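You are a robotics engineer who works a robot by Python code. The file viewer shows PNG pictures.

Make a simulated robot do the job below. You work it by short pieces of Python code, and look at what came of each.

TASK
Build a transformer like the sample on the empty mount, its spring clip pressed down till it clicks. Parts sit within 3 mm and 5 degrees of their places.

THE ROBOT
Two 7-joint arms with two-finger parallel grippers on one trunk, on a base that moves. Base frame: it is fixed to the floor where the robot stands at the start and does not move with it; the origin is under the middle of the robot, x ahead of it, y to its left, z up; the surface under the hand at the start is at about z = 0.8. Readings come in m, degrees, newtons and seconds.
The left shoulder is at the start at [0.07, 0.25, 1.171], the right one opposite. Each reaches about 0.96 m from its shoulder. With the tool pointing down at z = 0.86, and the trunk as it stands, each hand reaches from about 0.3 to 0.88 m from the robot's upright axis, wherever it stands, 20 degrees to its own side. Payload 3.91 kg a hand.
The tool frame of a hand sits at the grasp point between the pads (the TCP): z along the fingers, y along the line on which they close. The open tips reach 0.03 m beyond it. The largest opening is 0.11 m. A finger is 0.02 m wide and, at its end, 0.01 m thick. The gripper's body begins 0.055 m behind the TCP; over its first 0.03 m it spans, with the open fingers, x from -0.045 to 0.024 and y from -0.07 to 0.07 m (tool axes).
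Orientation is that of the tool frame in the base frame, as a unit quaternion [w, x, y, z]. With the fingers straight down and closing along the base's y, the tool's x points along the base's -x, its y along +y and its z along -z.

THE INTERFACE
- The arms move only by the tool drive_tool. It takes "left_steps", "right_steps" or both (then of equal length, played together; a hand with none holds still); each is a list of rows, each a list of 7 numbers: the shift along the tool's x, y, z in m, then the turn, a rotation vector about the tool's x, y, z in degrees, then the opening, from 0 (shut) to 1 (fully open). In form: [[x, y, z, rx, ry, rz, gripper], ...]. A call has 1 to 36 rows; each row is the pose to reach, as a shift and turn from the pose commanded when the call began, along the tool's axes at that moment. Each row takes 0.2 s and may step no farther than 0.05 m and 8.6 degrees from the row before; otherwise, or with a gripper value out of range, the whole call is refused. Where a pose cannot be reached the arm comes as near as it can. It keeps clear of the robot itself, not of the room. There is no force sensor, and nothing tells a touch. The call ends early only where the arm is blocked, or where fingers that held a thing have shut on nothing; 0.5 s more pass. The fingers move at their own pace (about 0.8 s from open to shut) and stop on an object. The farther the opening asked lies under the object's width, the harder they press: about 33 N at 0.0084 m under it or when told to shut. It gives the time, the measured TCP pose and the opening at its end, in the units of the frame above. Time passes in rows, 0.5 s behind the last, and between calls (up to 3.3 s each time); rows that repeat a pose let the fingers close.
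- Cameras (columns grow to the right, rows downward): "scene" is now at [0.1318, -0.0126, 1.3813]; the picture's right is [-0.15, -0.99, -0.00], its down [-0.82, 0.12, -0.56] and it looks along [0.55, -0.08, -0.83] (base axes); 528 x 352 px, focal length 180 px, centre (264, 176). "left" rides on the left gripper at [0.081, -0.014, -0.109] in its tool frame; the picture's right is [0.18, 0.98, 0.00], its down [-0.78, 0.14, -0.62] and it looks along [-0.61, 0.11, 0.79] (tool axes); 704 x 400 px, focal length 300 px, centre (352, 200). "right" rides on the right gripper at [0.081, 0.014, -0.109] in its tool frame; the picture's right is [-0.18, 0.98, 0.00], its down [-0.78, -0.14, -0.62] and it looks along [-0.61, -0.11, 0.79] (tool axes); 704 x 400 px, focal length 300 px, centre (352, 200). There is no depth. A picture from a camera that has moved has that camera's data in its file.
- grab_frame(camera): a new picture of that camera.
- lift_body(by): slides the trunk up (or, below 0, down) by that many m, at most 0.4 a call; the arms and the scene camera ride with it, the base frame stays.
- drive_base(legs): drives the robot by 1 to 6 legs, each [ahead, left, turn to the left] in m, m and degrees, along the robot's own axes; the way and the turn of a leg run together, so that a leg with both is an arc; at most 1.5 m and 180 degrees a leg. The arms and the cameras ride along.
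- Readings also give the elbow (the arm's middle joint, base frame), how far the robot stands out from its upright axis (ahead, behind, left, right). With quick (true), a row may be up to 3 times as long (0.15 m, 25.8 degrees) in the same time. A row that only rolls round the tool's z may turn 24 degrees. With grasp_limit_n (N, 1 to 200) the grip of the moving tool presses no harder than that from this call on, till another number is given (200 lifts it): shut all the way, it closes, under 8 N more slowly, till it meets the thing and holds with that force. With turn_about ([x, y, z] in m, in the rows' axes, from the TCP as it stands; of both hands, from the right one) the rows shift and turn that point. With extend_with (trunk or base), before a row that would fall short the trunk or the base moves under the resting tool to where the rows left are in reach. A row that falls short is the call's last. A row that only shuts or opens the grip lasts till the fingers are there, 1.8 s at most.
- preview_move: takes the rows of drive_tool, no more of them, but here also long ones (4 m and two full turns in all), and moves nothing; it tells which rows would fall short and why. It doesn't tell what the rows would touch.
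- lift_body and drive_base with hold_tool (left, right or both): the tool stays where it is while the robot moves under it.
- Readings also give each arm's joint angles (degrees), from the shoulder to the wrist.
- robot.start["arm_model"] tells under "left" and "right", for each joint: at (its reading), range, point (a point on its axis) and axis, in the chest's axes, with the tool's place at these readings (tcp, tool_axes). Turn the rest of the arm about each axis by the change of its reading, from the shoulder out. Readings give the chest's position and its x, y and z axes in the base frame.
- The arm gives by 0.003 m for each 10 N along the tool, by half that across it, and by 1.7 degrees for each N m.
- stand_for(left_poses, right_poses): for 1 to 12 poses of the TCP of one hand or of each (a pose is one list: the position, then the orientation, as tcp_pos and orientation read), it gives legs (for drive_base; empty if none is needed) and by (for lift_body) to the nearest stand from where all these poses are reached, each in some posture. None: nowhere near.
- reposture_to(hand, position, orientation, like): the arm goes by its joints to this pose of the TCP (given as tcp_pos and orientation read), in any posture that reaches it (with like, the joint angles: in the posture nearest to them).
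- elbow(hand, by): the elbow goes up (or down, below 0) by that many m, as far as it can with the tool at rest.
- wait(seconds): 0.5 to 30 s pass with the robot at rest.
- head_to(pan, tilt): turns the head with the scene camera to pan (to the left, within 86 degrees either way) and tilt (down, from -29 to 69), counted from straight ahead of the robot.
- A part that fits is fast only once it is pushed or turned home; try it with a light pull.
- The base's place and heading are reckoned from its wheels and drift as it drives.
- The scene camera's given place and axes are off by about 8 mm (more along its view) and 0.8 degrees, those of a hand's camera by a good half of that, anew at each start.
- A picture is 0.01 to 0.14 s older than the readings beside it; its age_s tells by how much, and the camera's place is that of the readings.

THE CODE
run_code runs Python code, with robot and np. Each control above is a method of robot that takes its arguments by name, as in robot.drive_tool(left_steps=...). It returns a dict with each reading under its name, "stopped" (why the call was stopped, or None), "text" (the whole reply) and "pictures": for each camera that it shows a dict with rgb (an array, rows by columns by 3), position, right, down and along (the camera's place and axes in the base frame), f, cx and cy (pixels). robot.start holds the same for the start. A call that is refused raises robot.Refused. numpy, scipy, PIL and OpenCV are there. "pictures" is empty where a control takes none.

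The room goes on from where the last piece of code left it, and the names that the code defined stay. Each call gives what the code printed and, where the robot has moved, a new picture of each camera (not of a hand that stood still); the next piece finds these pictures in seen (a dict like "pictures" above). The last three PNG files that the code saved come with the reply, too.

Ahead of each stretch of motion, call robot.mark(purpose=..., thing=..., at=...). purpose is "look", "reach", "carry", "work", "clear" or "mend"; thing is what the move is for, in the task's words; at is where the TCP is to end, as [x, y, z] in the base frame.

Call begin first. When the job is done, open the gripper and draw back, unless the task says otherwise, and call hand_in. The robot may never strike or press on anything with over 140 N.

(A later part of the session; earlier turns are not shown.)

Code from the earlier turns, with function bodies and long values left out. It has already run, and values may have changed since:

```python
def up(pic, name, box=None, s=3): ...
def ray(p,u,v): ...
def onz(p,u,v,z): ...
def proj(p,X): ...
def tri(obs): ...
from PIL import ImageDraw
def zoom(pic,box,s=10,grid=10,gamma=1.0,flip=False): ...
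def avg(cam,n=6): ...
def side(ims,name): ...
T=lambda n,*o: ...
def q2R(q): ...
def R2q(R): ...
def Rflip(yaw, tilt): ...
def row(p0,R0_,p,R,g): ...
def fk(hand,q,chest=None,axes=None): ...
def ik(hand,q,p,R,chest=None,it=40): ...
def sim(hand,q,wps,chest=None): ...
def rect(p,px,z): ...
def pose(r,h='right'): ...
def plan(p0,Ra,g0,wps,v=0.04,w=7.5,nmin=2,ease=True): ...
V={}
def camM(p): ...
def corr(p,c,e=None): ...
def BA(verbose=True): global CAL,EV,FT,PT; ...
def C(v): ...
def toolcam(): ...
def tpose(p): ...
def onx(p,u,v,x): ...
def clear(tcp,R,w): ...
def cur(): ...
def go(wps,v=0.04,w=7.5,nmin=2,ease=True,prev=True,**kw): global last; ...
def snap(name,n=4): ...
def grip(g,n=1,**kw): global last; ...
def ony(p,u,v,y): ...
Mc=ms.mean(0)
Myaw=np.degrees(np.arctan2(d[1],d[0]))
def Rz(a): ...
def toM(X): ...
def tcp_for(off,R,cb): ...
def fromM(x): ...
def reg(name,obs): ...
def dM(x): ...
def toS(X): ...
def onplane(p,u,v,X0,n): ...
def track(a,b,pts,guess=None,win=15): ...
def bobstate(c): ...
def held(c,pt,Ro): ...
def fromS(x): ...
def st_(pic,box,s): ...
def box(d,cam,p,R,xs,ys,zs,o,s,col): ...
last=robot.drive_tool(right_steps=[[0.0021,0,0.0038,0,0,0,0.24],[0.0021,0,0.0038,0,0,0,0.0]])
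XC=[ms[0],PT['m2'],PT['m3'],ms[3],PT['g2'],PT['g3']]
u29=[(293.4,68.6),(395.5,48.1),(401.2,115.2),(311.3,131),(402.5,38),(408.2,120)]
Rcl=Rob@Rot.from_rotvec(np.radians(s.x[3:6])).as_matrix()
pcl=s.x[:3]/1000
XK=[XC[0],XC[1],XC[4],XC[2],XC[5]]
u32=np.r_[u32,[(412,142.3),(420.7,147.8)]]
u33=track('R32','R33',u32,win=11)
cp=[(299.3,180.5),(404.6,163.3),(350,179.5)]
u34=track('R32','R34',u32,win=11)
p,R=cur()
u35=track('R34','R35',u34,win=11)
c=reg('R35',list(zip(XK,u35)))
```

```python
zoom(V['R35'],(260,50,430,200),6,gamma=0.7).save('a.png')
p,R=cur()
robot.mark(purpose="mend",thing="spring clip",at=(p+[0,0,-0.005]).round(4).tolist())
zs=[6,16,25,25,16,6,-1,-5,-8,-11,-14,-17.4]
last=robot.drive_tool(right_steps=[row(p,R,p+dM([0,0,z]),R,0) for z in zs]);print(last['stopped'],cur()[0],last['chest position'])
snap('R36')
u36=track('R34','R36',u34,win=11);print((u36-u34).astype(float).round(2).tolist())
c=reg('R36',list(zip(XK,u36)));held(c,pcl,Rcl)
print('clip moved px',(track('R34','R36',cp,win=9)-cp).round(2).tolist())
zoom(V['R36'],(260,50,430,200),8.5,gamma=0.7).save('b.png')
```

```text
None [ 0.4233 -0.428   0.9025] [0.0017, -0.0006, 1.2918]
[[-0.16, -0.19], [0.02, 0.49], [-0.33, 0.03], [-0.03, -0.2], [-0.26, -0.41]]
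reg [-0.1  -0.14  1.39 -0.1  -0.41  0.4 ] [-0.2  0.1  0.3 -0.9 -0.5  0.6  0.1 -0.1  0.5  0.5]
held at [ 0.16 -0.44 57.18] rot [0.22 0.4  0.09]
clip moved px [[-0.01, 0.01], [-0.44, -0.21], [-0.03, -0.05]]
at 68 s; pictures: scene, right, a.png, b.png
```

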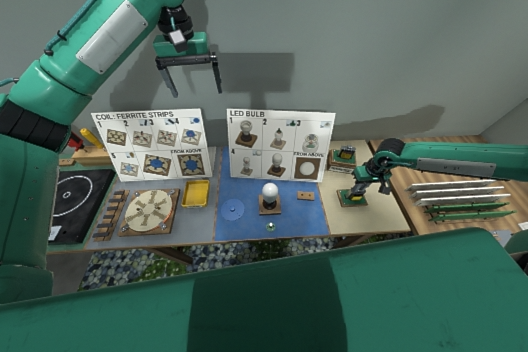

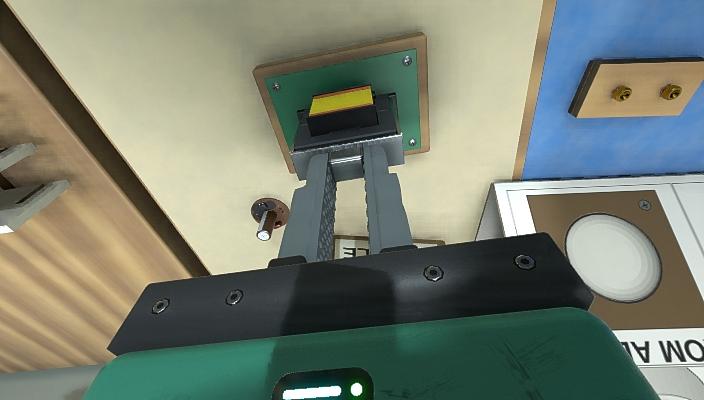

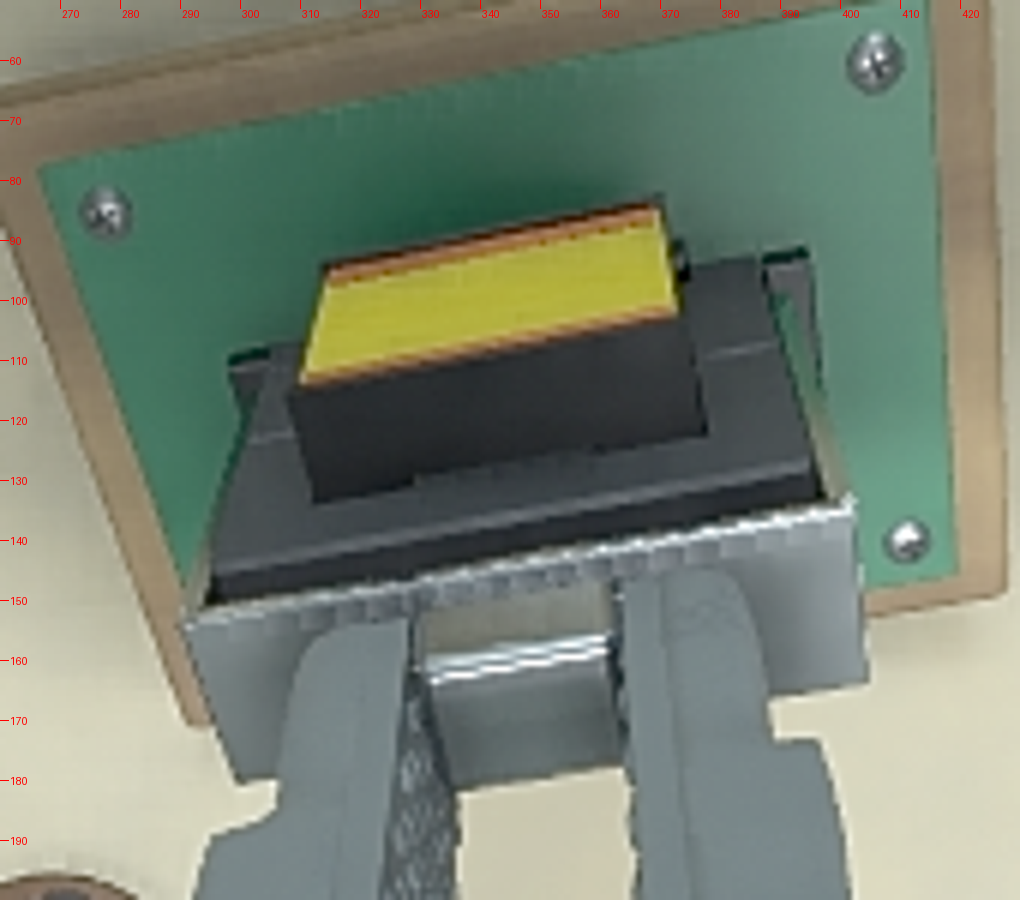

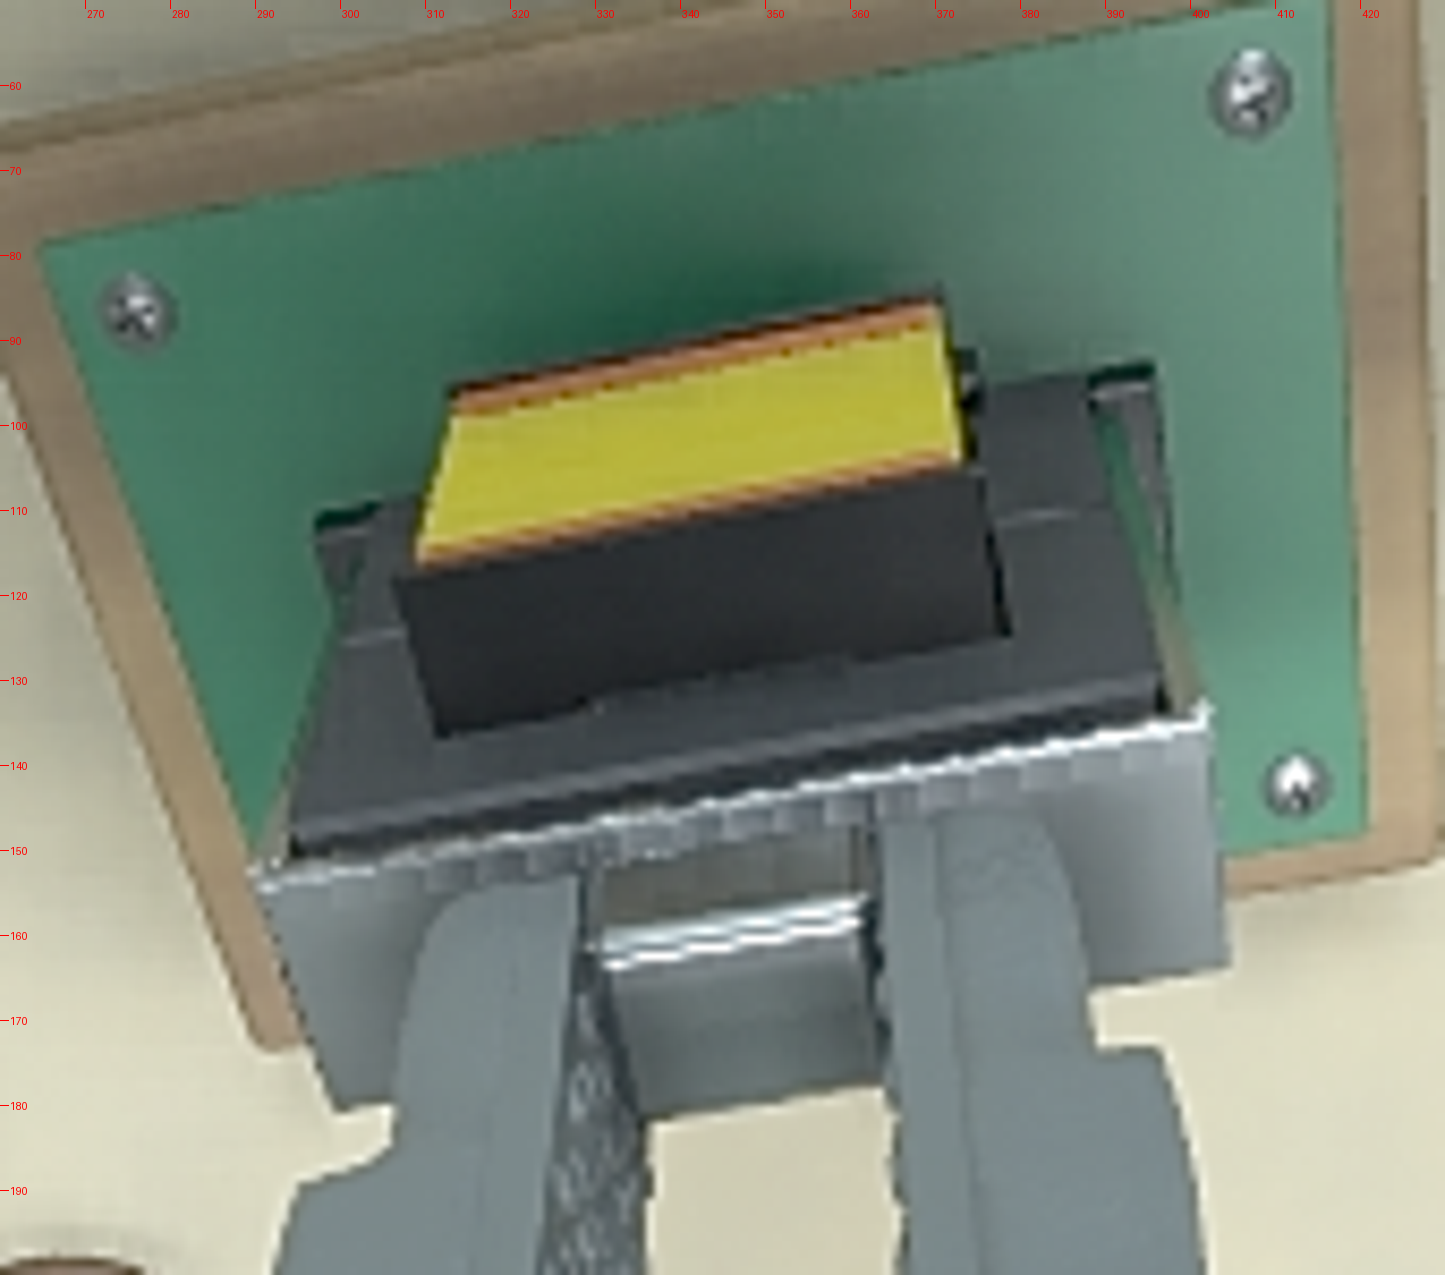

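```python
p,R=cur()
robot.mark(purpose="work",thing="spring clip",at=(p+[0,0,0.002]).round(4).tolist())
last=robot.drive_tool(right_steps=[row(p,R,p+dM([0,0,z]),R,0) for z in (5,10,13,14.9)]);print(last['stopped'],cur()[0],last['chest position'])
snap('R37')
u37=track('R36','R37',u36,win=11);print((u37-u36).astype(float).round(2).tolist())
c=reg('R37',list(zip(XK,u37)));held(c,pcl,Rcl)
print('clip moved px',(track('R36','R37',cp,win=9)-cp).round(2).tolist())
```

```text
None [ 0.4233 -0.428   0.9025] [0.0053, -0.0022, 1.2902]
[[-0.0, -0.0], [0.01, -0.06], [0.13, -0.1], [0.03, -0.01], [0.18, -0.26]]
reg [-0.06 -0.2   1.39 -0.1  -0.47  0.31] [-0.2  0.   0.3 -0.9 -0.6  0.6  0.1 -0.2  0.4  0.7]
held at [ 0.06 -0.48 57.18] rot [0.22 0.36 0.07]
clip moved px [[0.0, 0.06], [0.33, 0.06], [0.3, 0.07]]
at 69 s; pictures: scene
```

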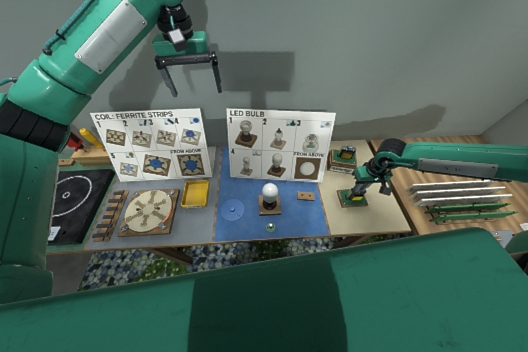

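```python
p,R=cur()
robot.mark(purpose="clear",thing="spring clip",at=[0.43,-0.43,1.02])
grip(0.5)
snap('R38')
u38=track('R37','R38',u37,win=11);print((u38-u37).astype(float).round(2).tolist())
c=reg('R38',list(zip(XK[:3],u38[:3])));held(c,pcl,Rcl)
zoom(V['R38'],(260,50,430,200),8.5,gamma=0.7).save('a.png')
```

```text
grip None 0.0548 [ 0.4239 -0.4281  0.9059]
[[0.5, -1.23], [-0.57, -1.1], [-0.81, -0.92], [17.06, 46.35], [253.4, 170.85]]
reg [-0.5  -0.23  0.06 -0.17  0.22  0.02] [-0.1  0.1  0.4 -0.8 -0.3  0.6]
held at [-0.02 -0.59 59.2 ] rot [0.22 0.26 0.13]
at 70 s; pictures: scene, right, a.png
```

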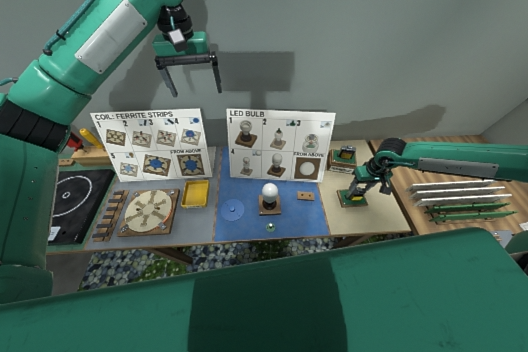

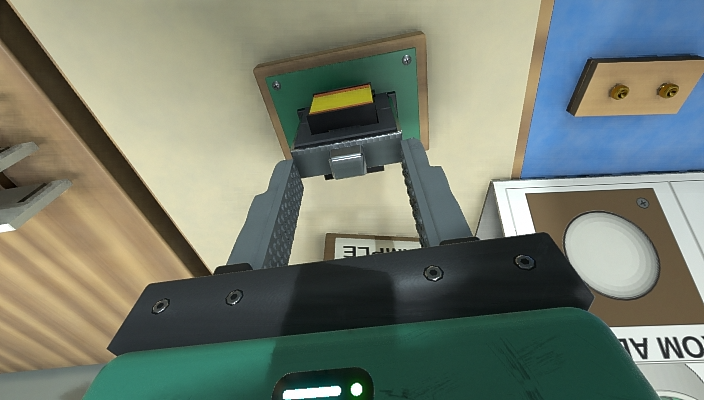

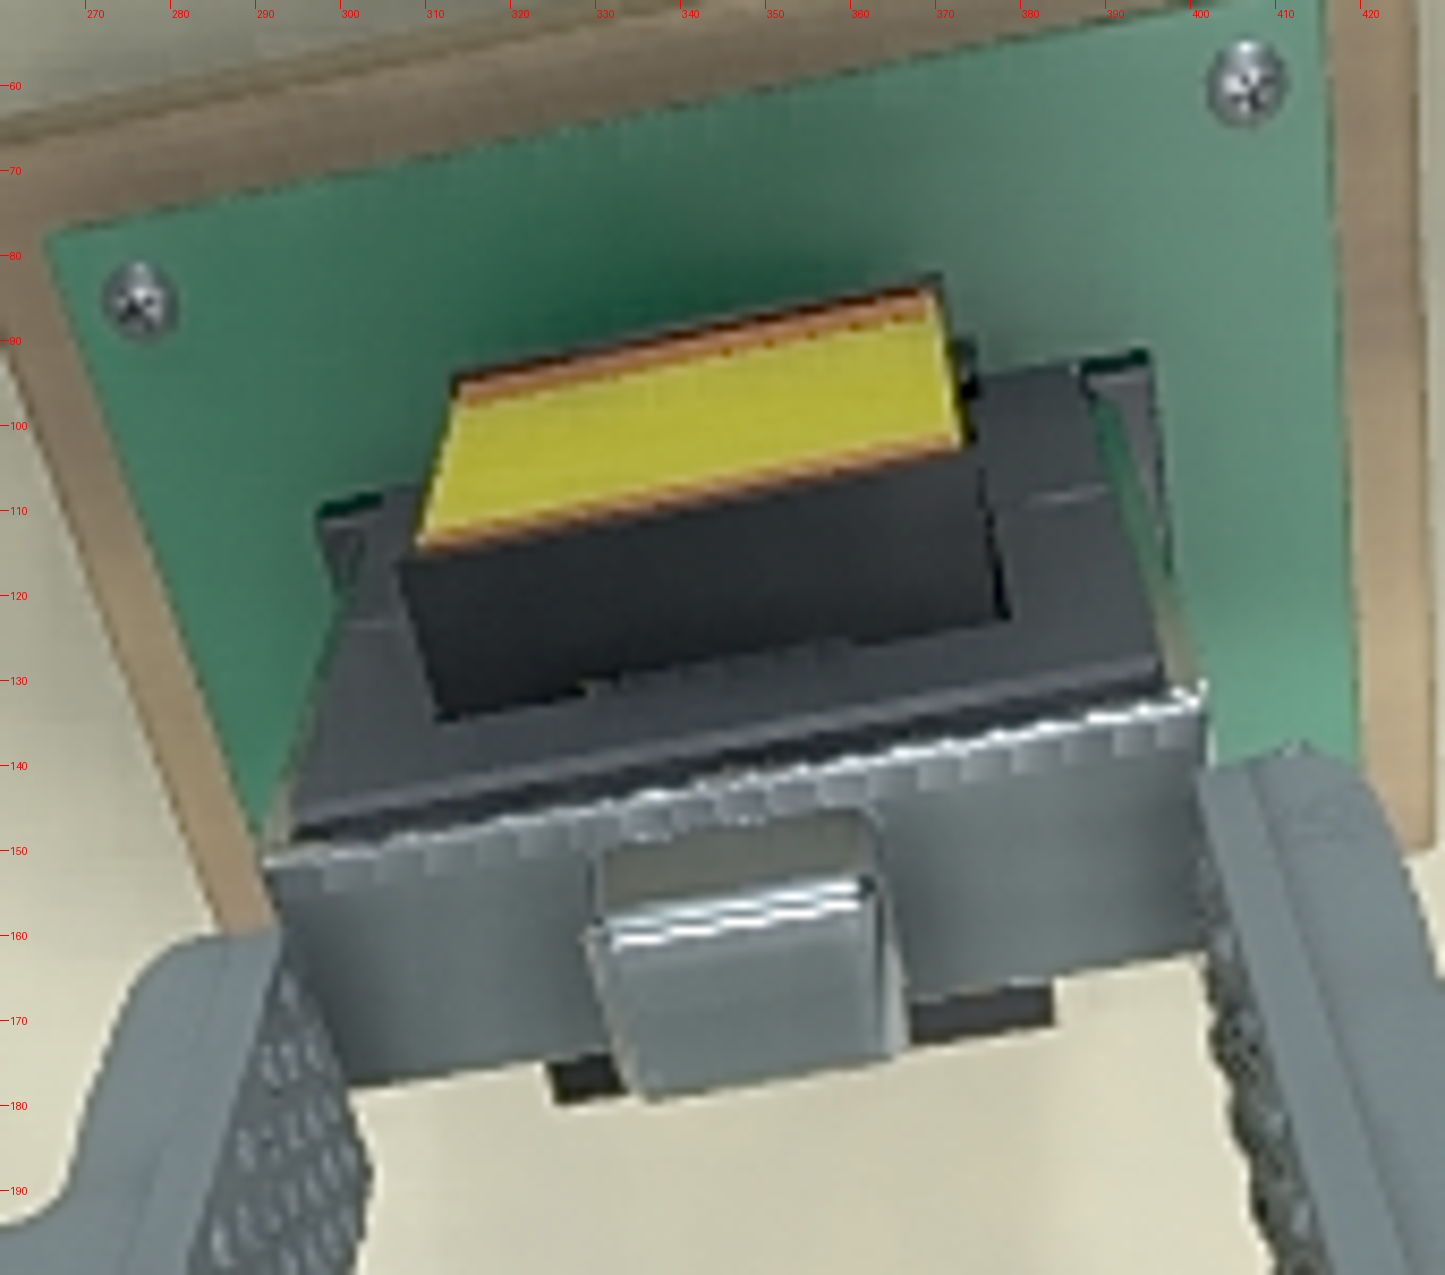

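```python
p,R=cur()
robot.mark(purpose="clear",thing="transformer",at=[0.41,-0.43,1.04])
go([(p+[0,0,0.04],R,0.7),([0.41,-0.43,1.04],R,1.0)],v=0.035)
snap('R39')
u39=track('R29','R39',u29,proj(C('R39'),XC),win=9)
k=[0,1,4];c=reg('R39',[(XC[i],u39[i]) for i in k])
im=zoom(V['R39'],(270,20,440,260),5.5,gamma=0.75);im.save('a.png')
im=zoom(V['R39'],(290,25,410,135),11,gamma=0.75);d=ImageDraw.Draw(im)
box(d,c,Mc,Rz(Myaw),(-0.0298,0.0298),(-0.0088,0.0088),(0.057,0.05701),np.array([290,25]),11,(255,0,0))
box(d,c,Mc,Rz(Myaw),(-0.0184,0.0184),(-0.021,0.021),(0.0455,0.04551),np.array([290,25]),11,(0,255,255))
im.save('b.png')
Sf=avg('scene');zoom(Sf,(80,100,420,260),4.5,grid=0).save('c.png')
```

```text
5 rows; stopped None tcp [ 0.411  -0.4301  1.0405] err mm [ 1.  -0.1  0.5] rot err [ 0.33 -0.26  0.05] w 0.1098
  q [99.2, 87.0, -109.8, 126.3, -96.2, 80.5, -135.4] elbow [0.1114, -0.6514, 1.292] chest [0.0052, -0.0014, 1.29] read [0.4109, -0.4301, 1.0405]
reg [-2.13 -1.42 -2.12 -1.4   1.9   1.92] [ 1.5  1.2  2.   1.1 -3.8 -2.7]
at 72 s; pictures: scene, right, a.png, b.png, c.png
```

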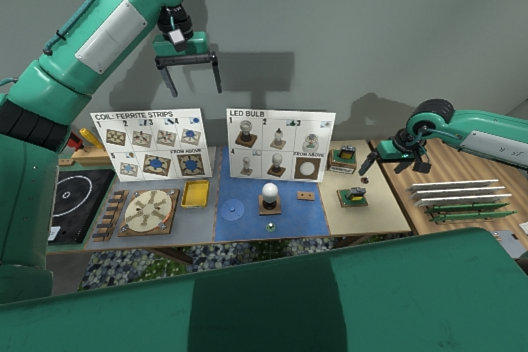

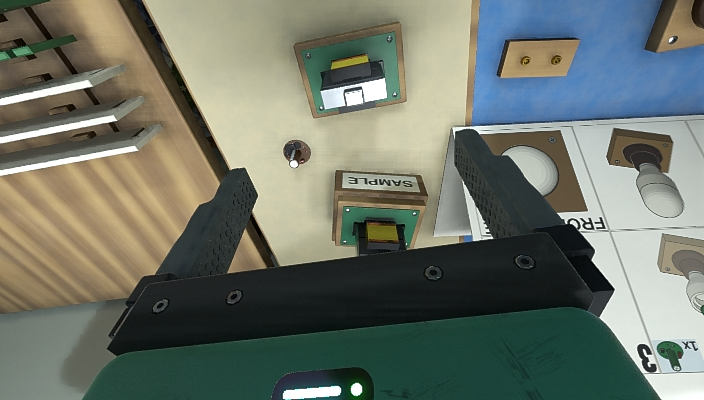

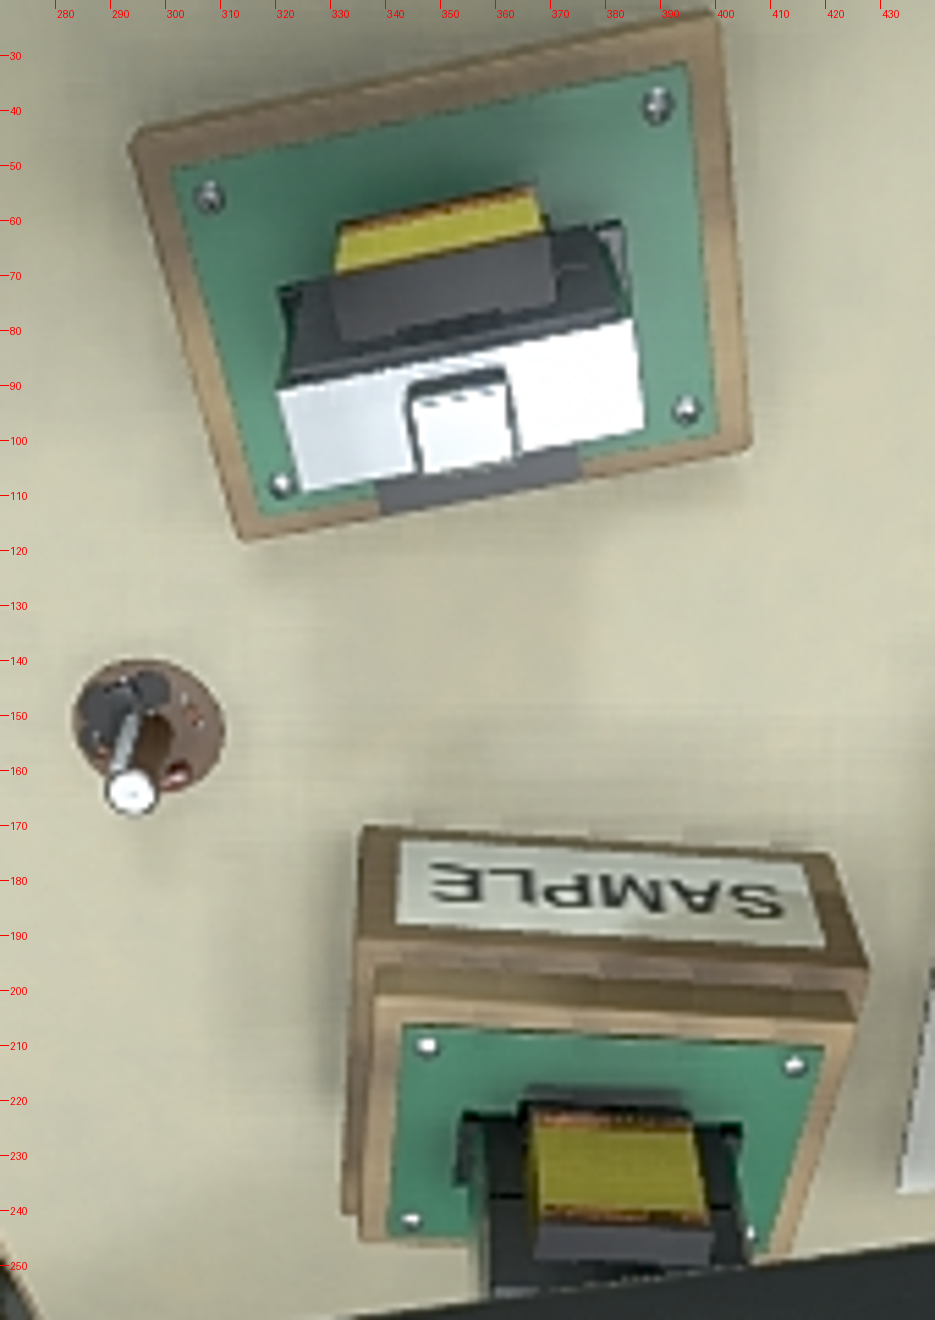

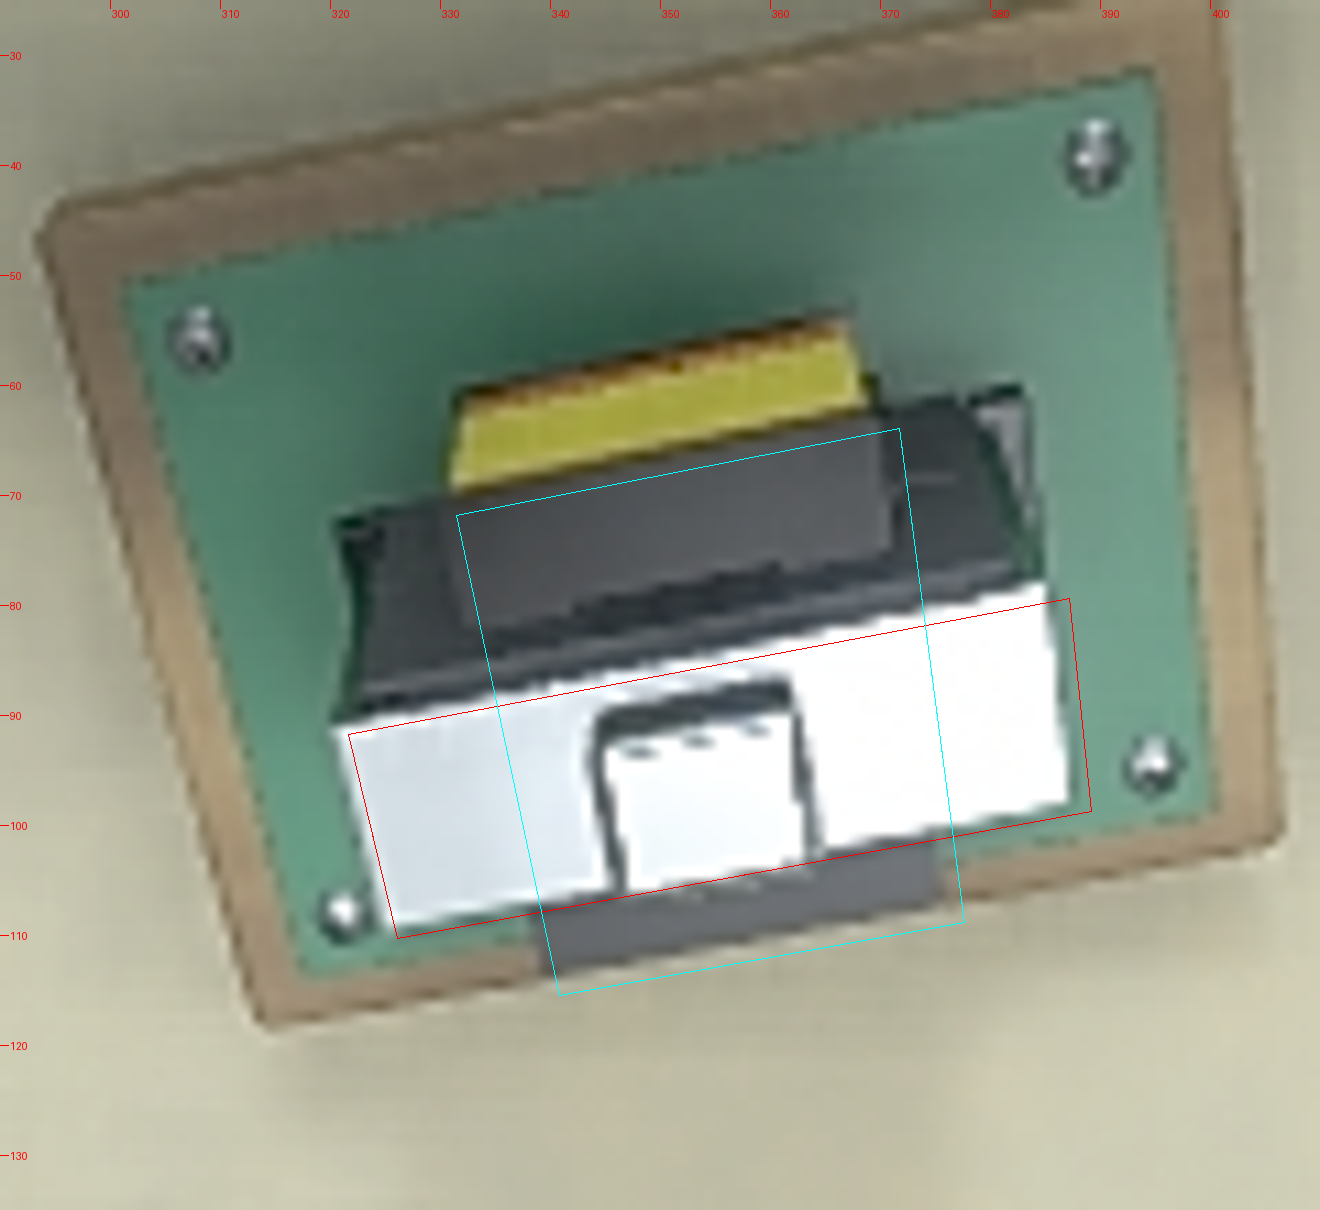

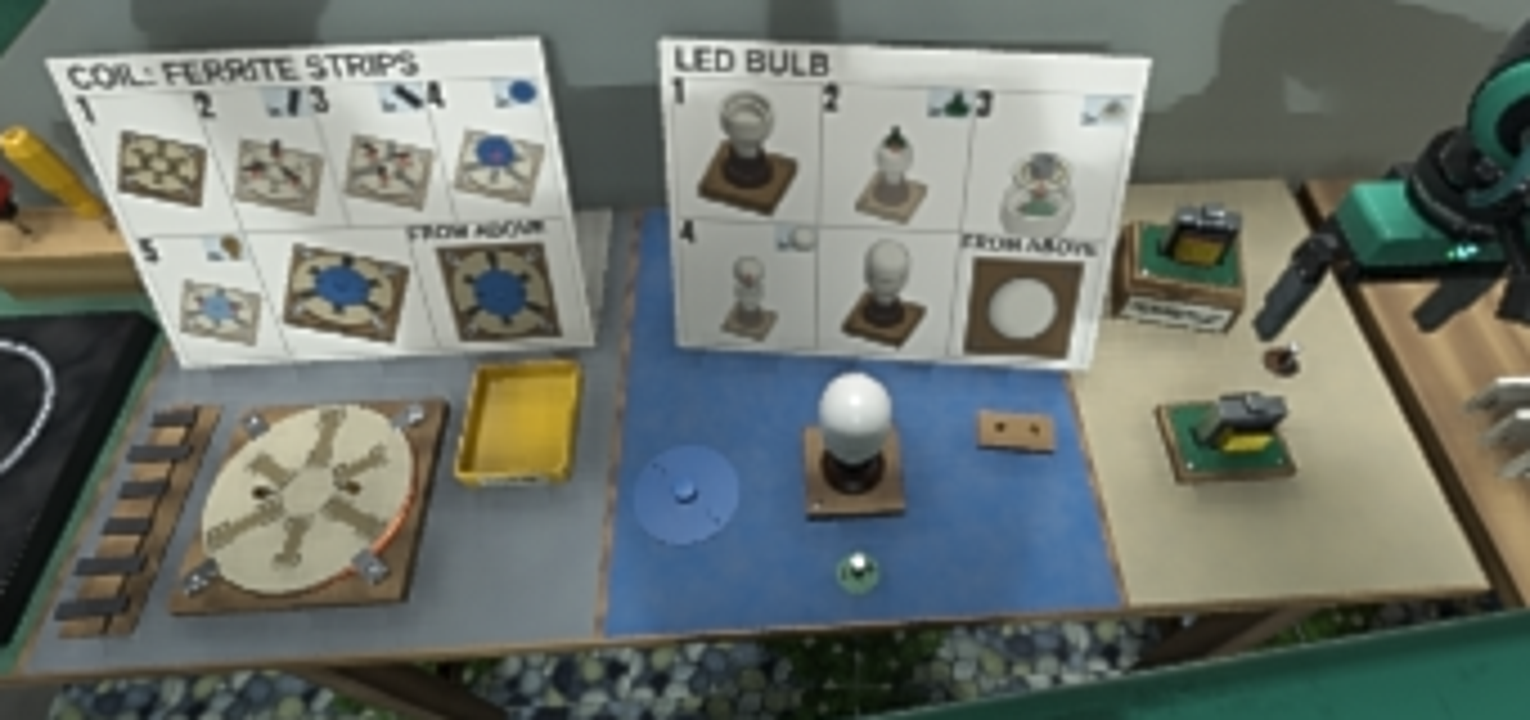

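```python
c=reg('R39',list(zip(XC[:4],[(308.1,56),(389.5,39.2),(394.8,94.3),(321.3,108)])))
for n,z,px in [('clip',0.057,[(319.9,90.5),(385,77.8),(387.2,97.8),(324.5,109.5)]),('bobbin',0.0455,[(330,70),(370,62.3),(375.8,106.8),(339.2,113.6)])]:
    a=toM([onz(c,*uv,0.8134+z) for uv in px]);d=a[1]-a[0]+a[2]-a[3]
    print(n,'centre mm',a.mean(0).round(1),'yaw',np.degrees(np.arctan2(d[1],d[0])).round(2),'len',(np.linalg.norm(d)/2).round(1))
print('sample screws',proj(c,PT['ss1']),proj(c,PT['ss2']))
```

```text
reg [-1.5  -0.12  0.03 -0.08  1.12 -0.14] [-0.2 -0.   0.2 -0.1  0.1  0.1 -0.1 -0.1]
clip centre mm [-0.1 -0.1 57. ] yaw 0.13 len 59.6
bobbin centre mm [ 0.2  0.6 45.5] yaw -0.06 len 36.8
sample screws [414.4975 213.9655] [347.9464 210.0408]
at 72 s; pictures: none, as the robot has not moved
```

Request:
hand_in()

```text
Handed in.
```

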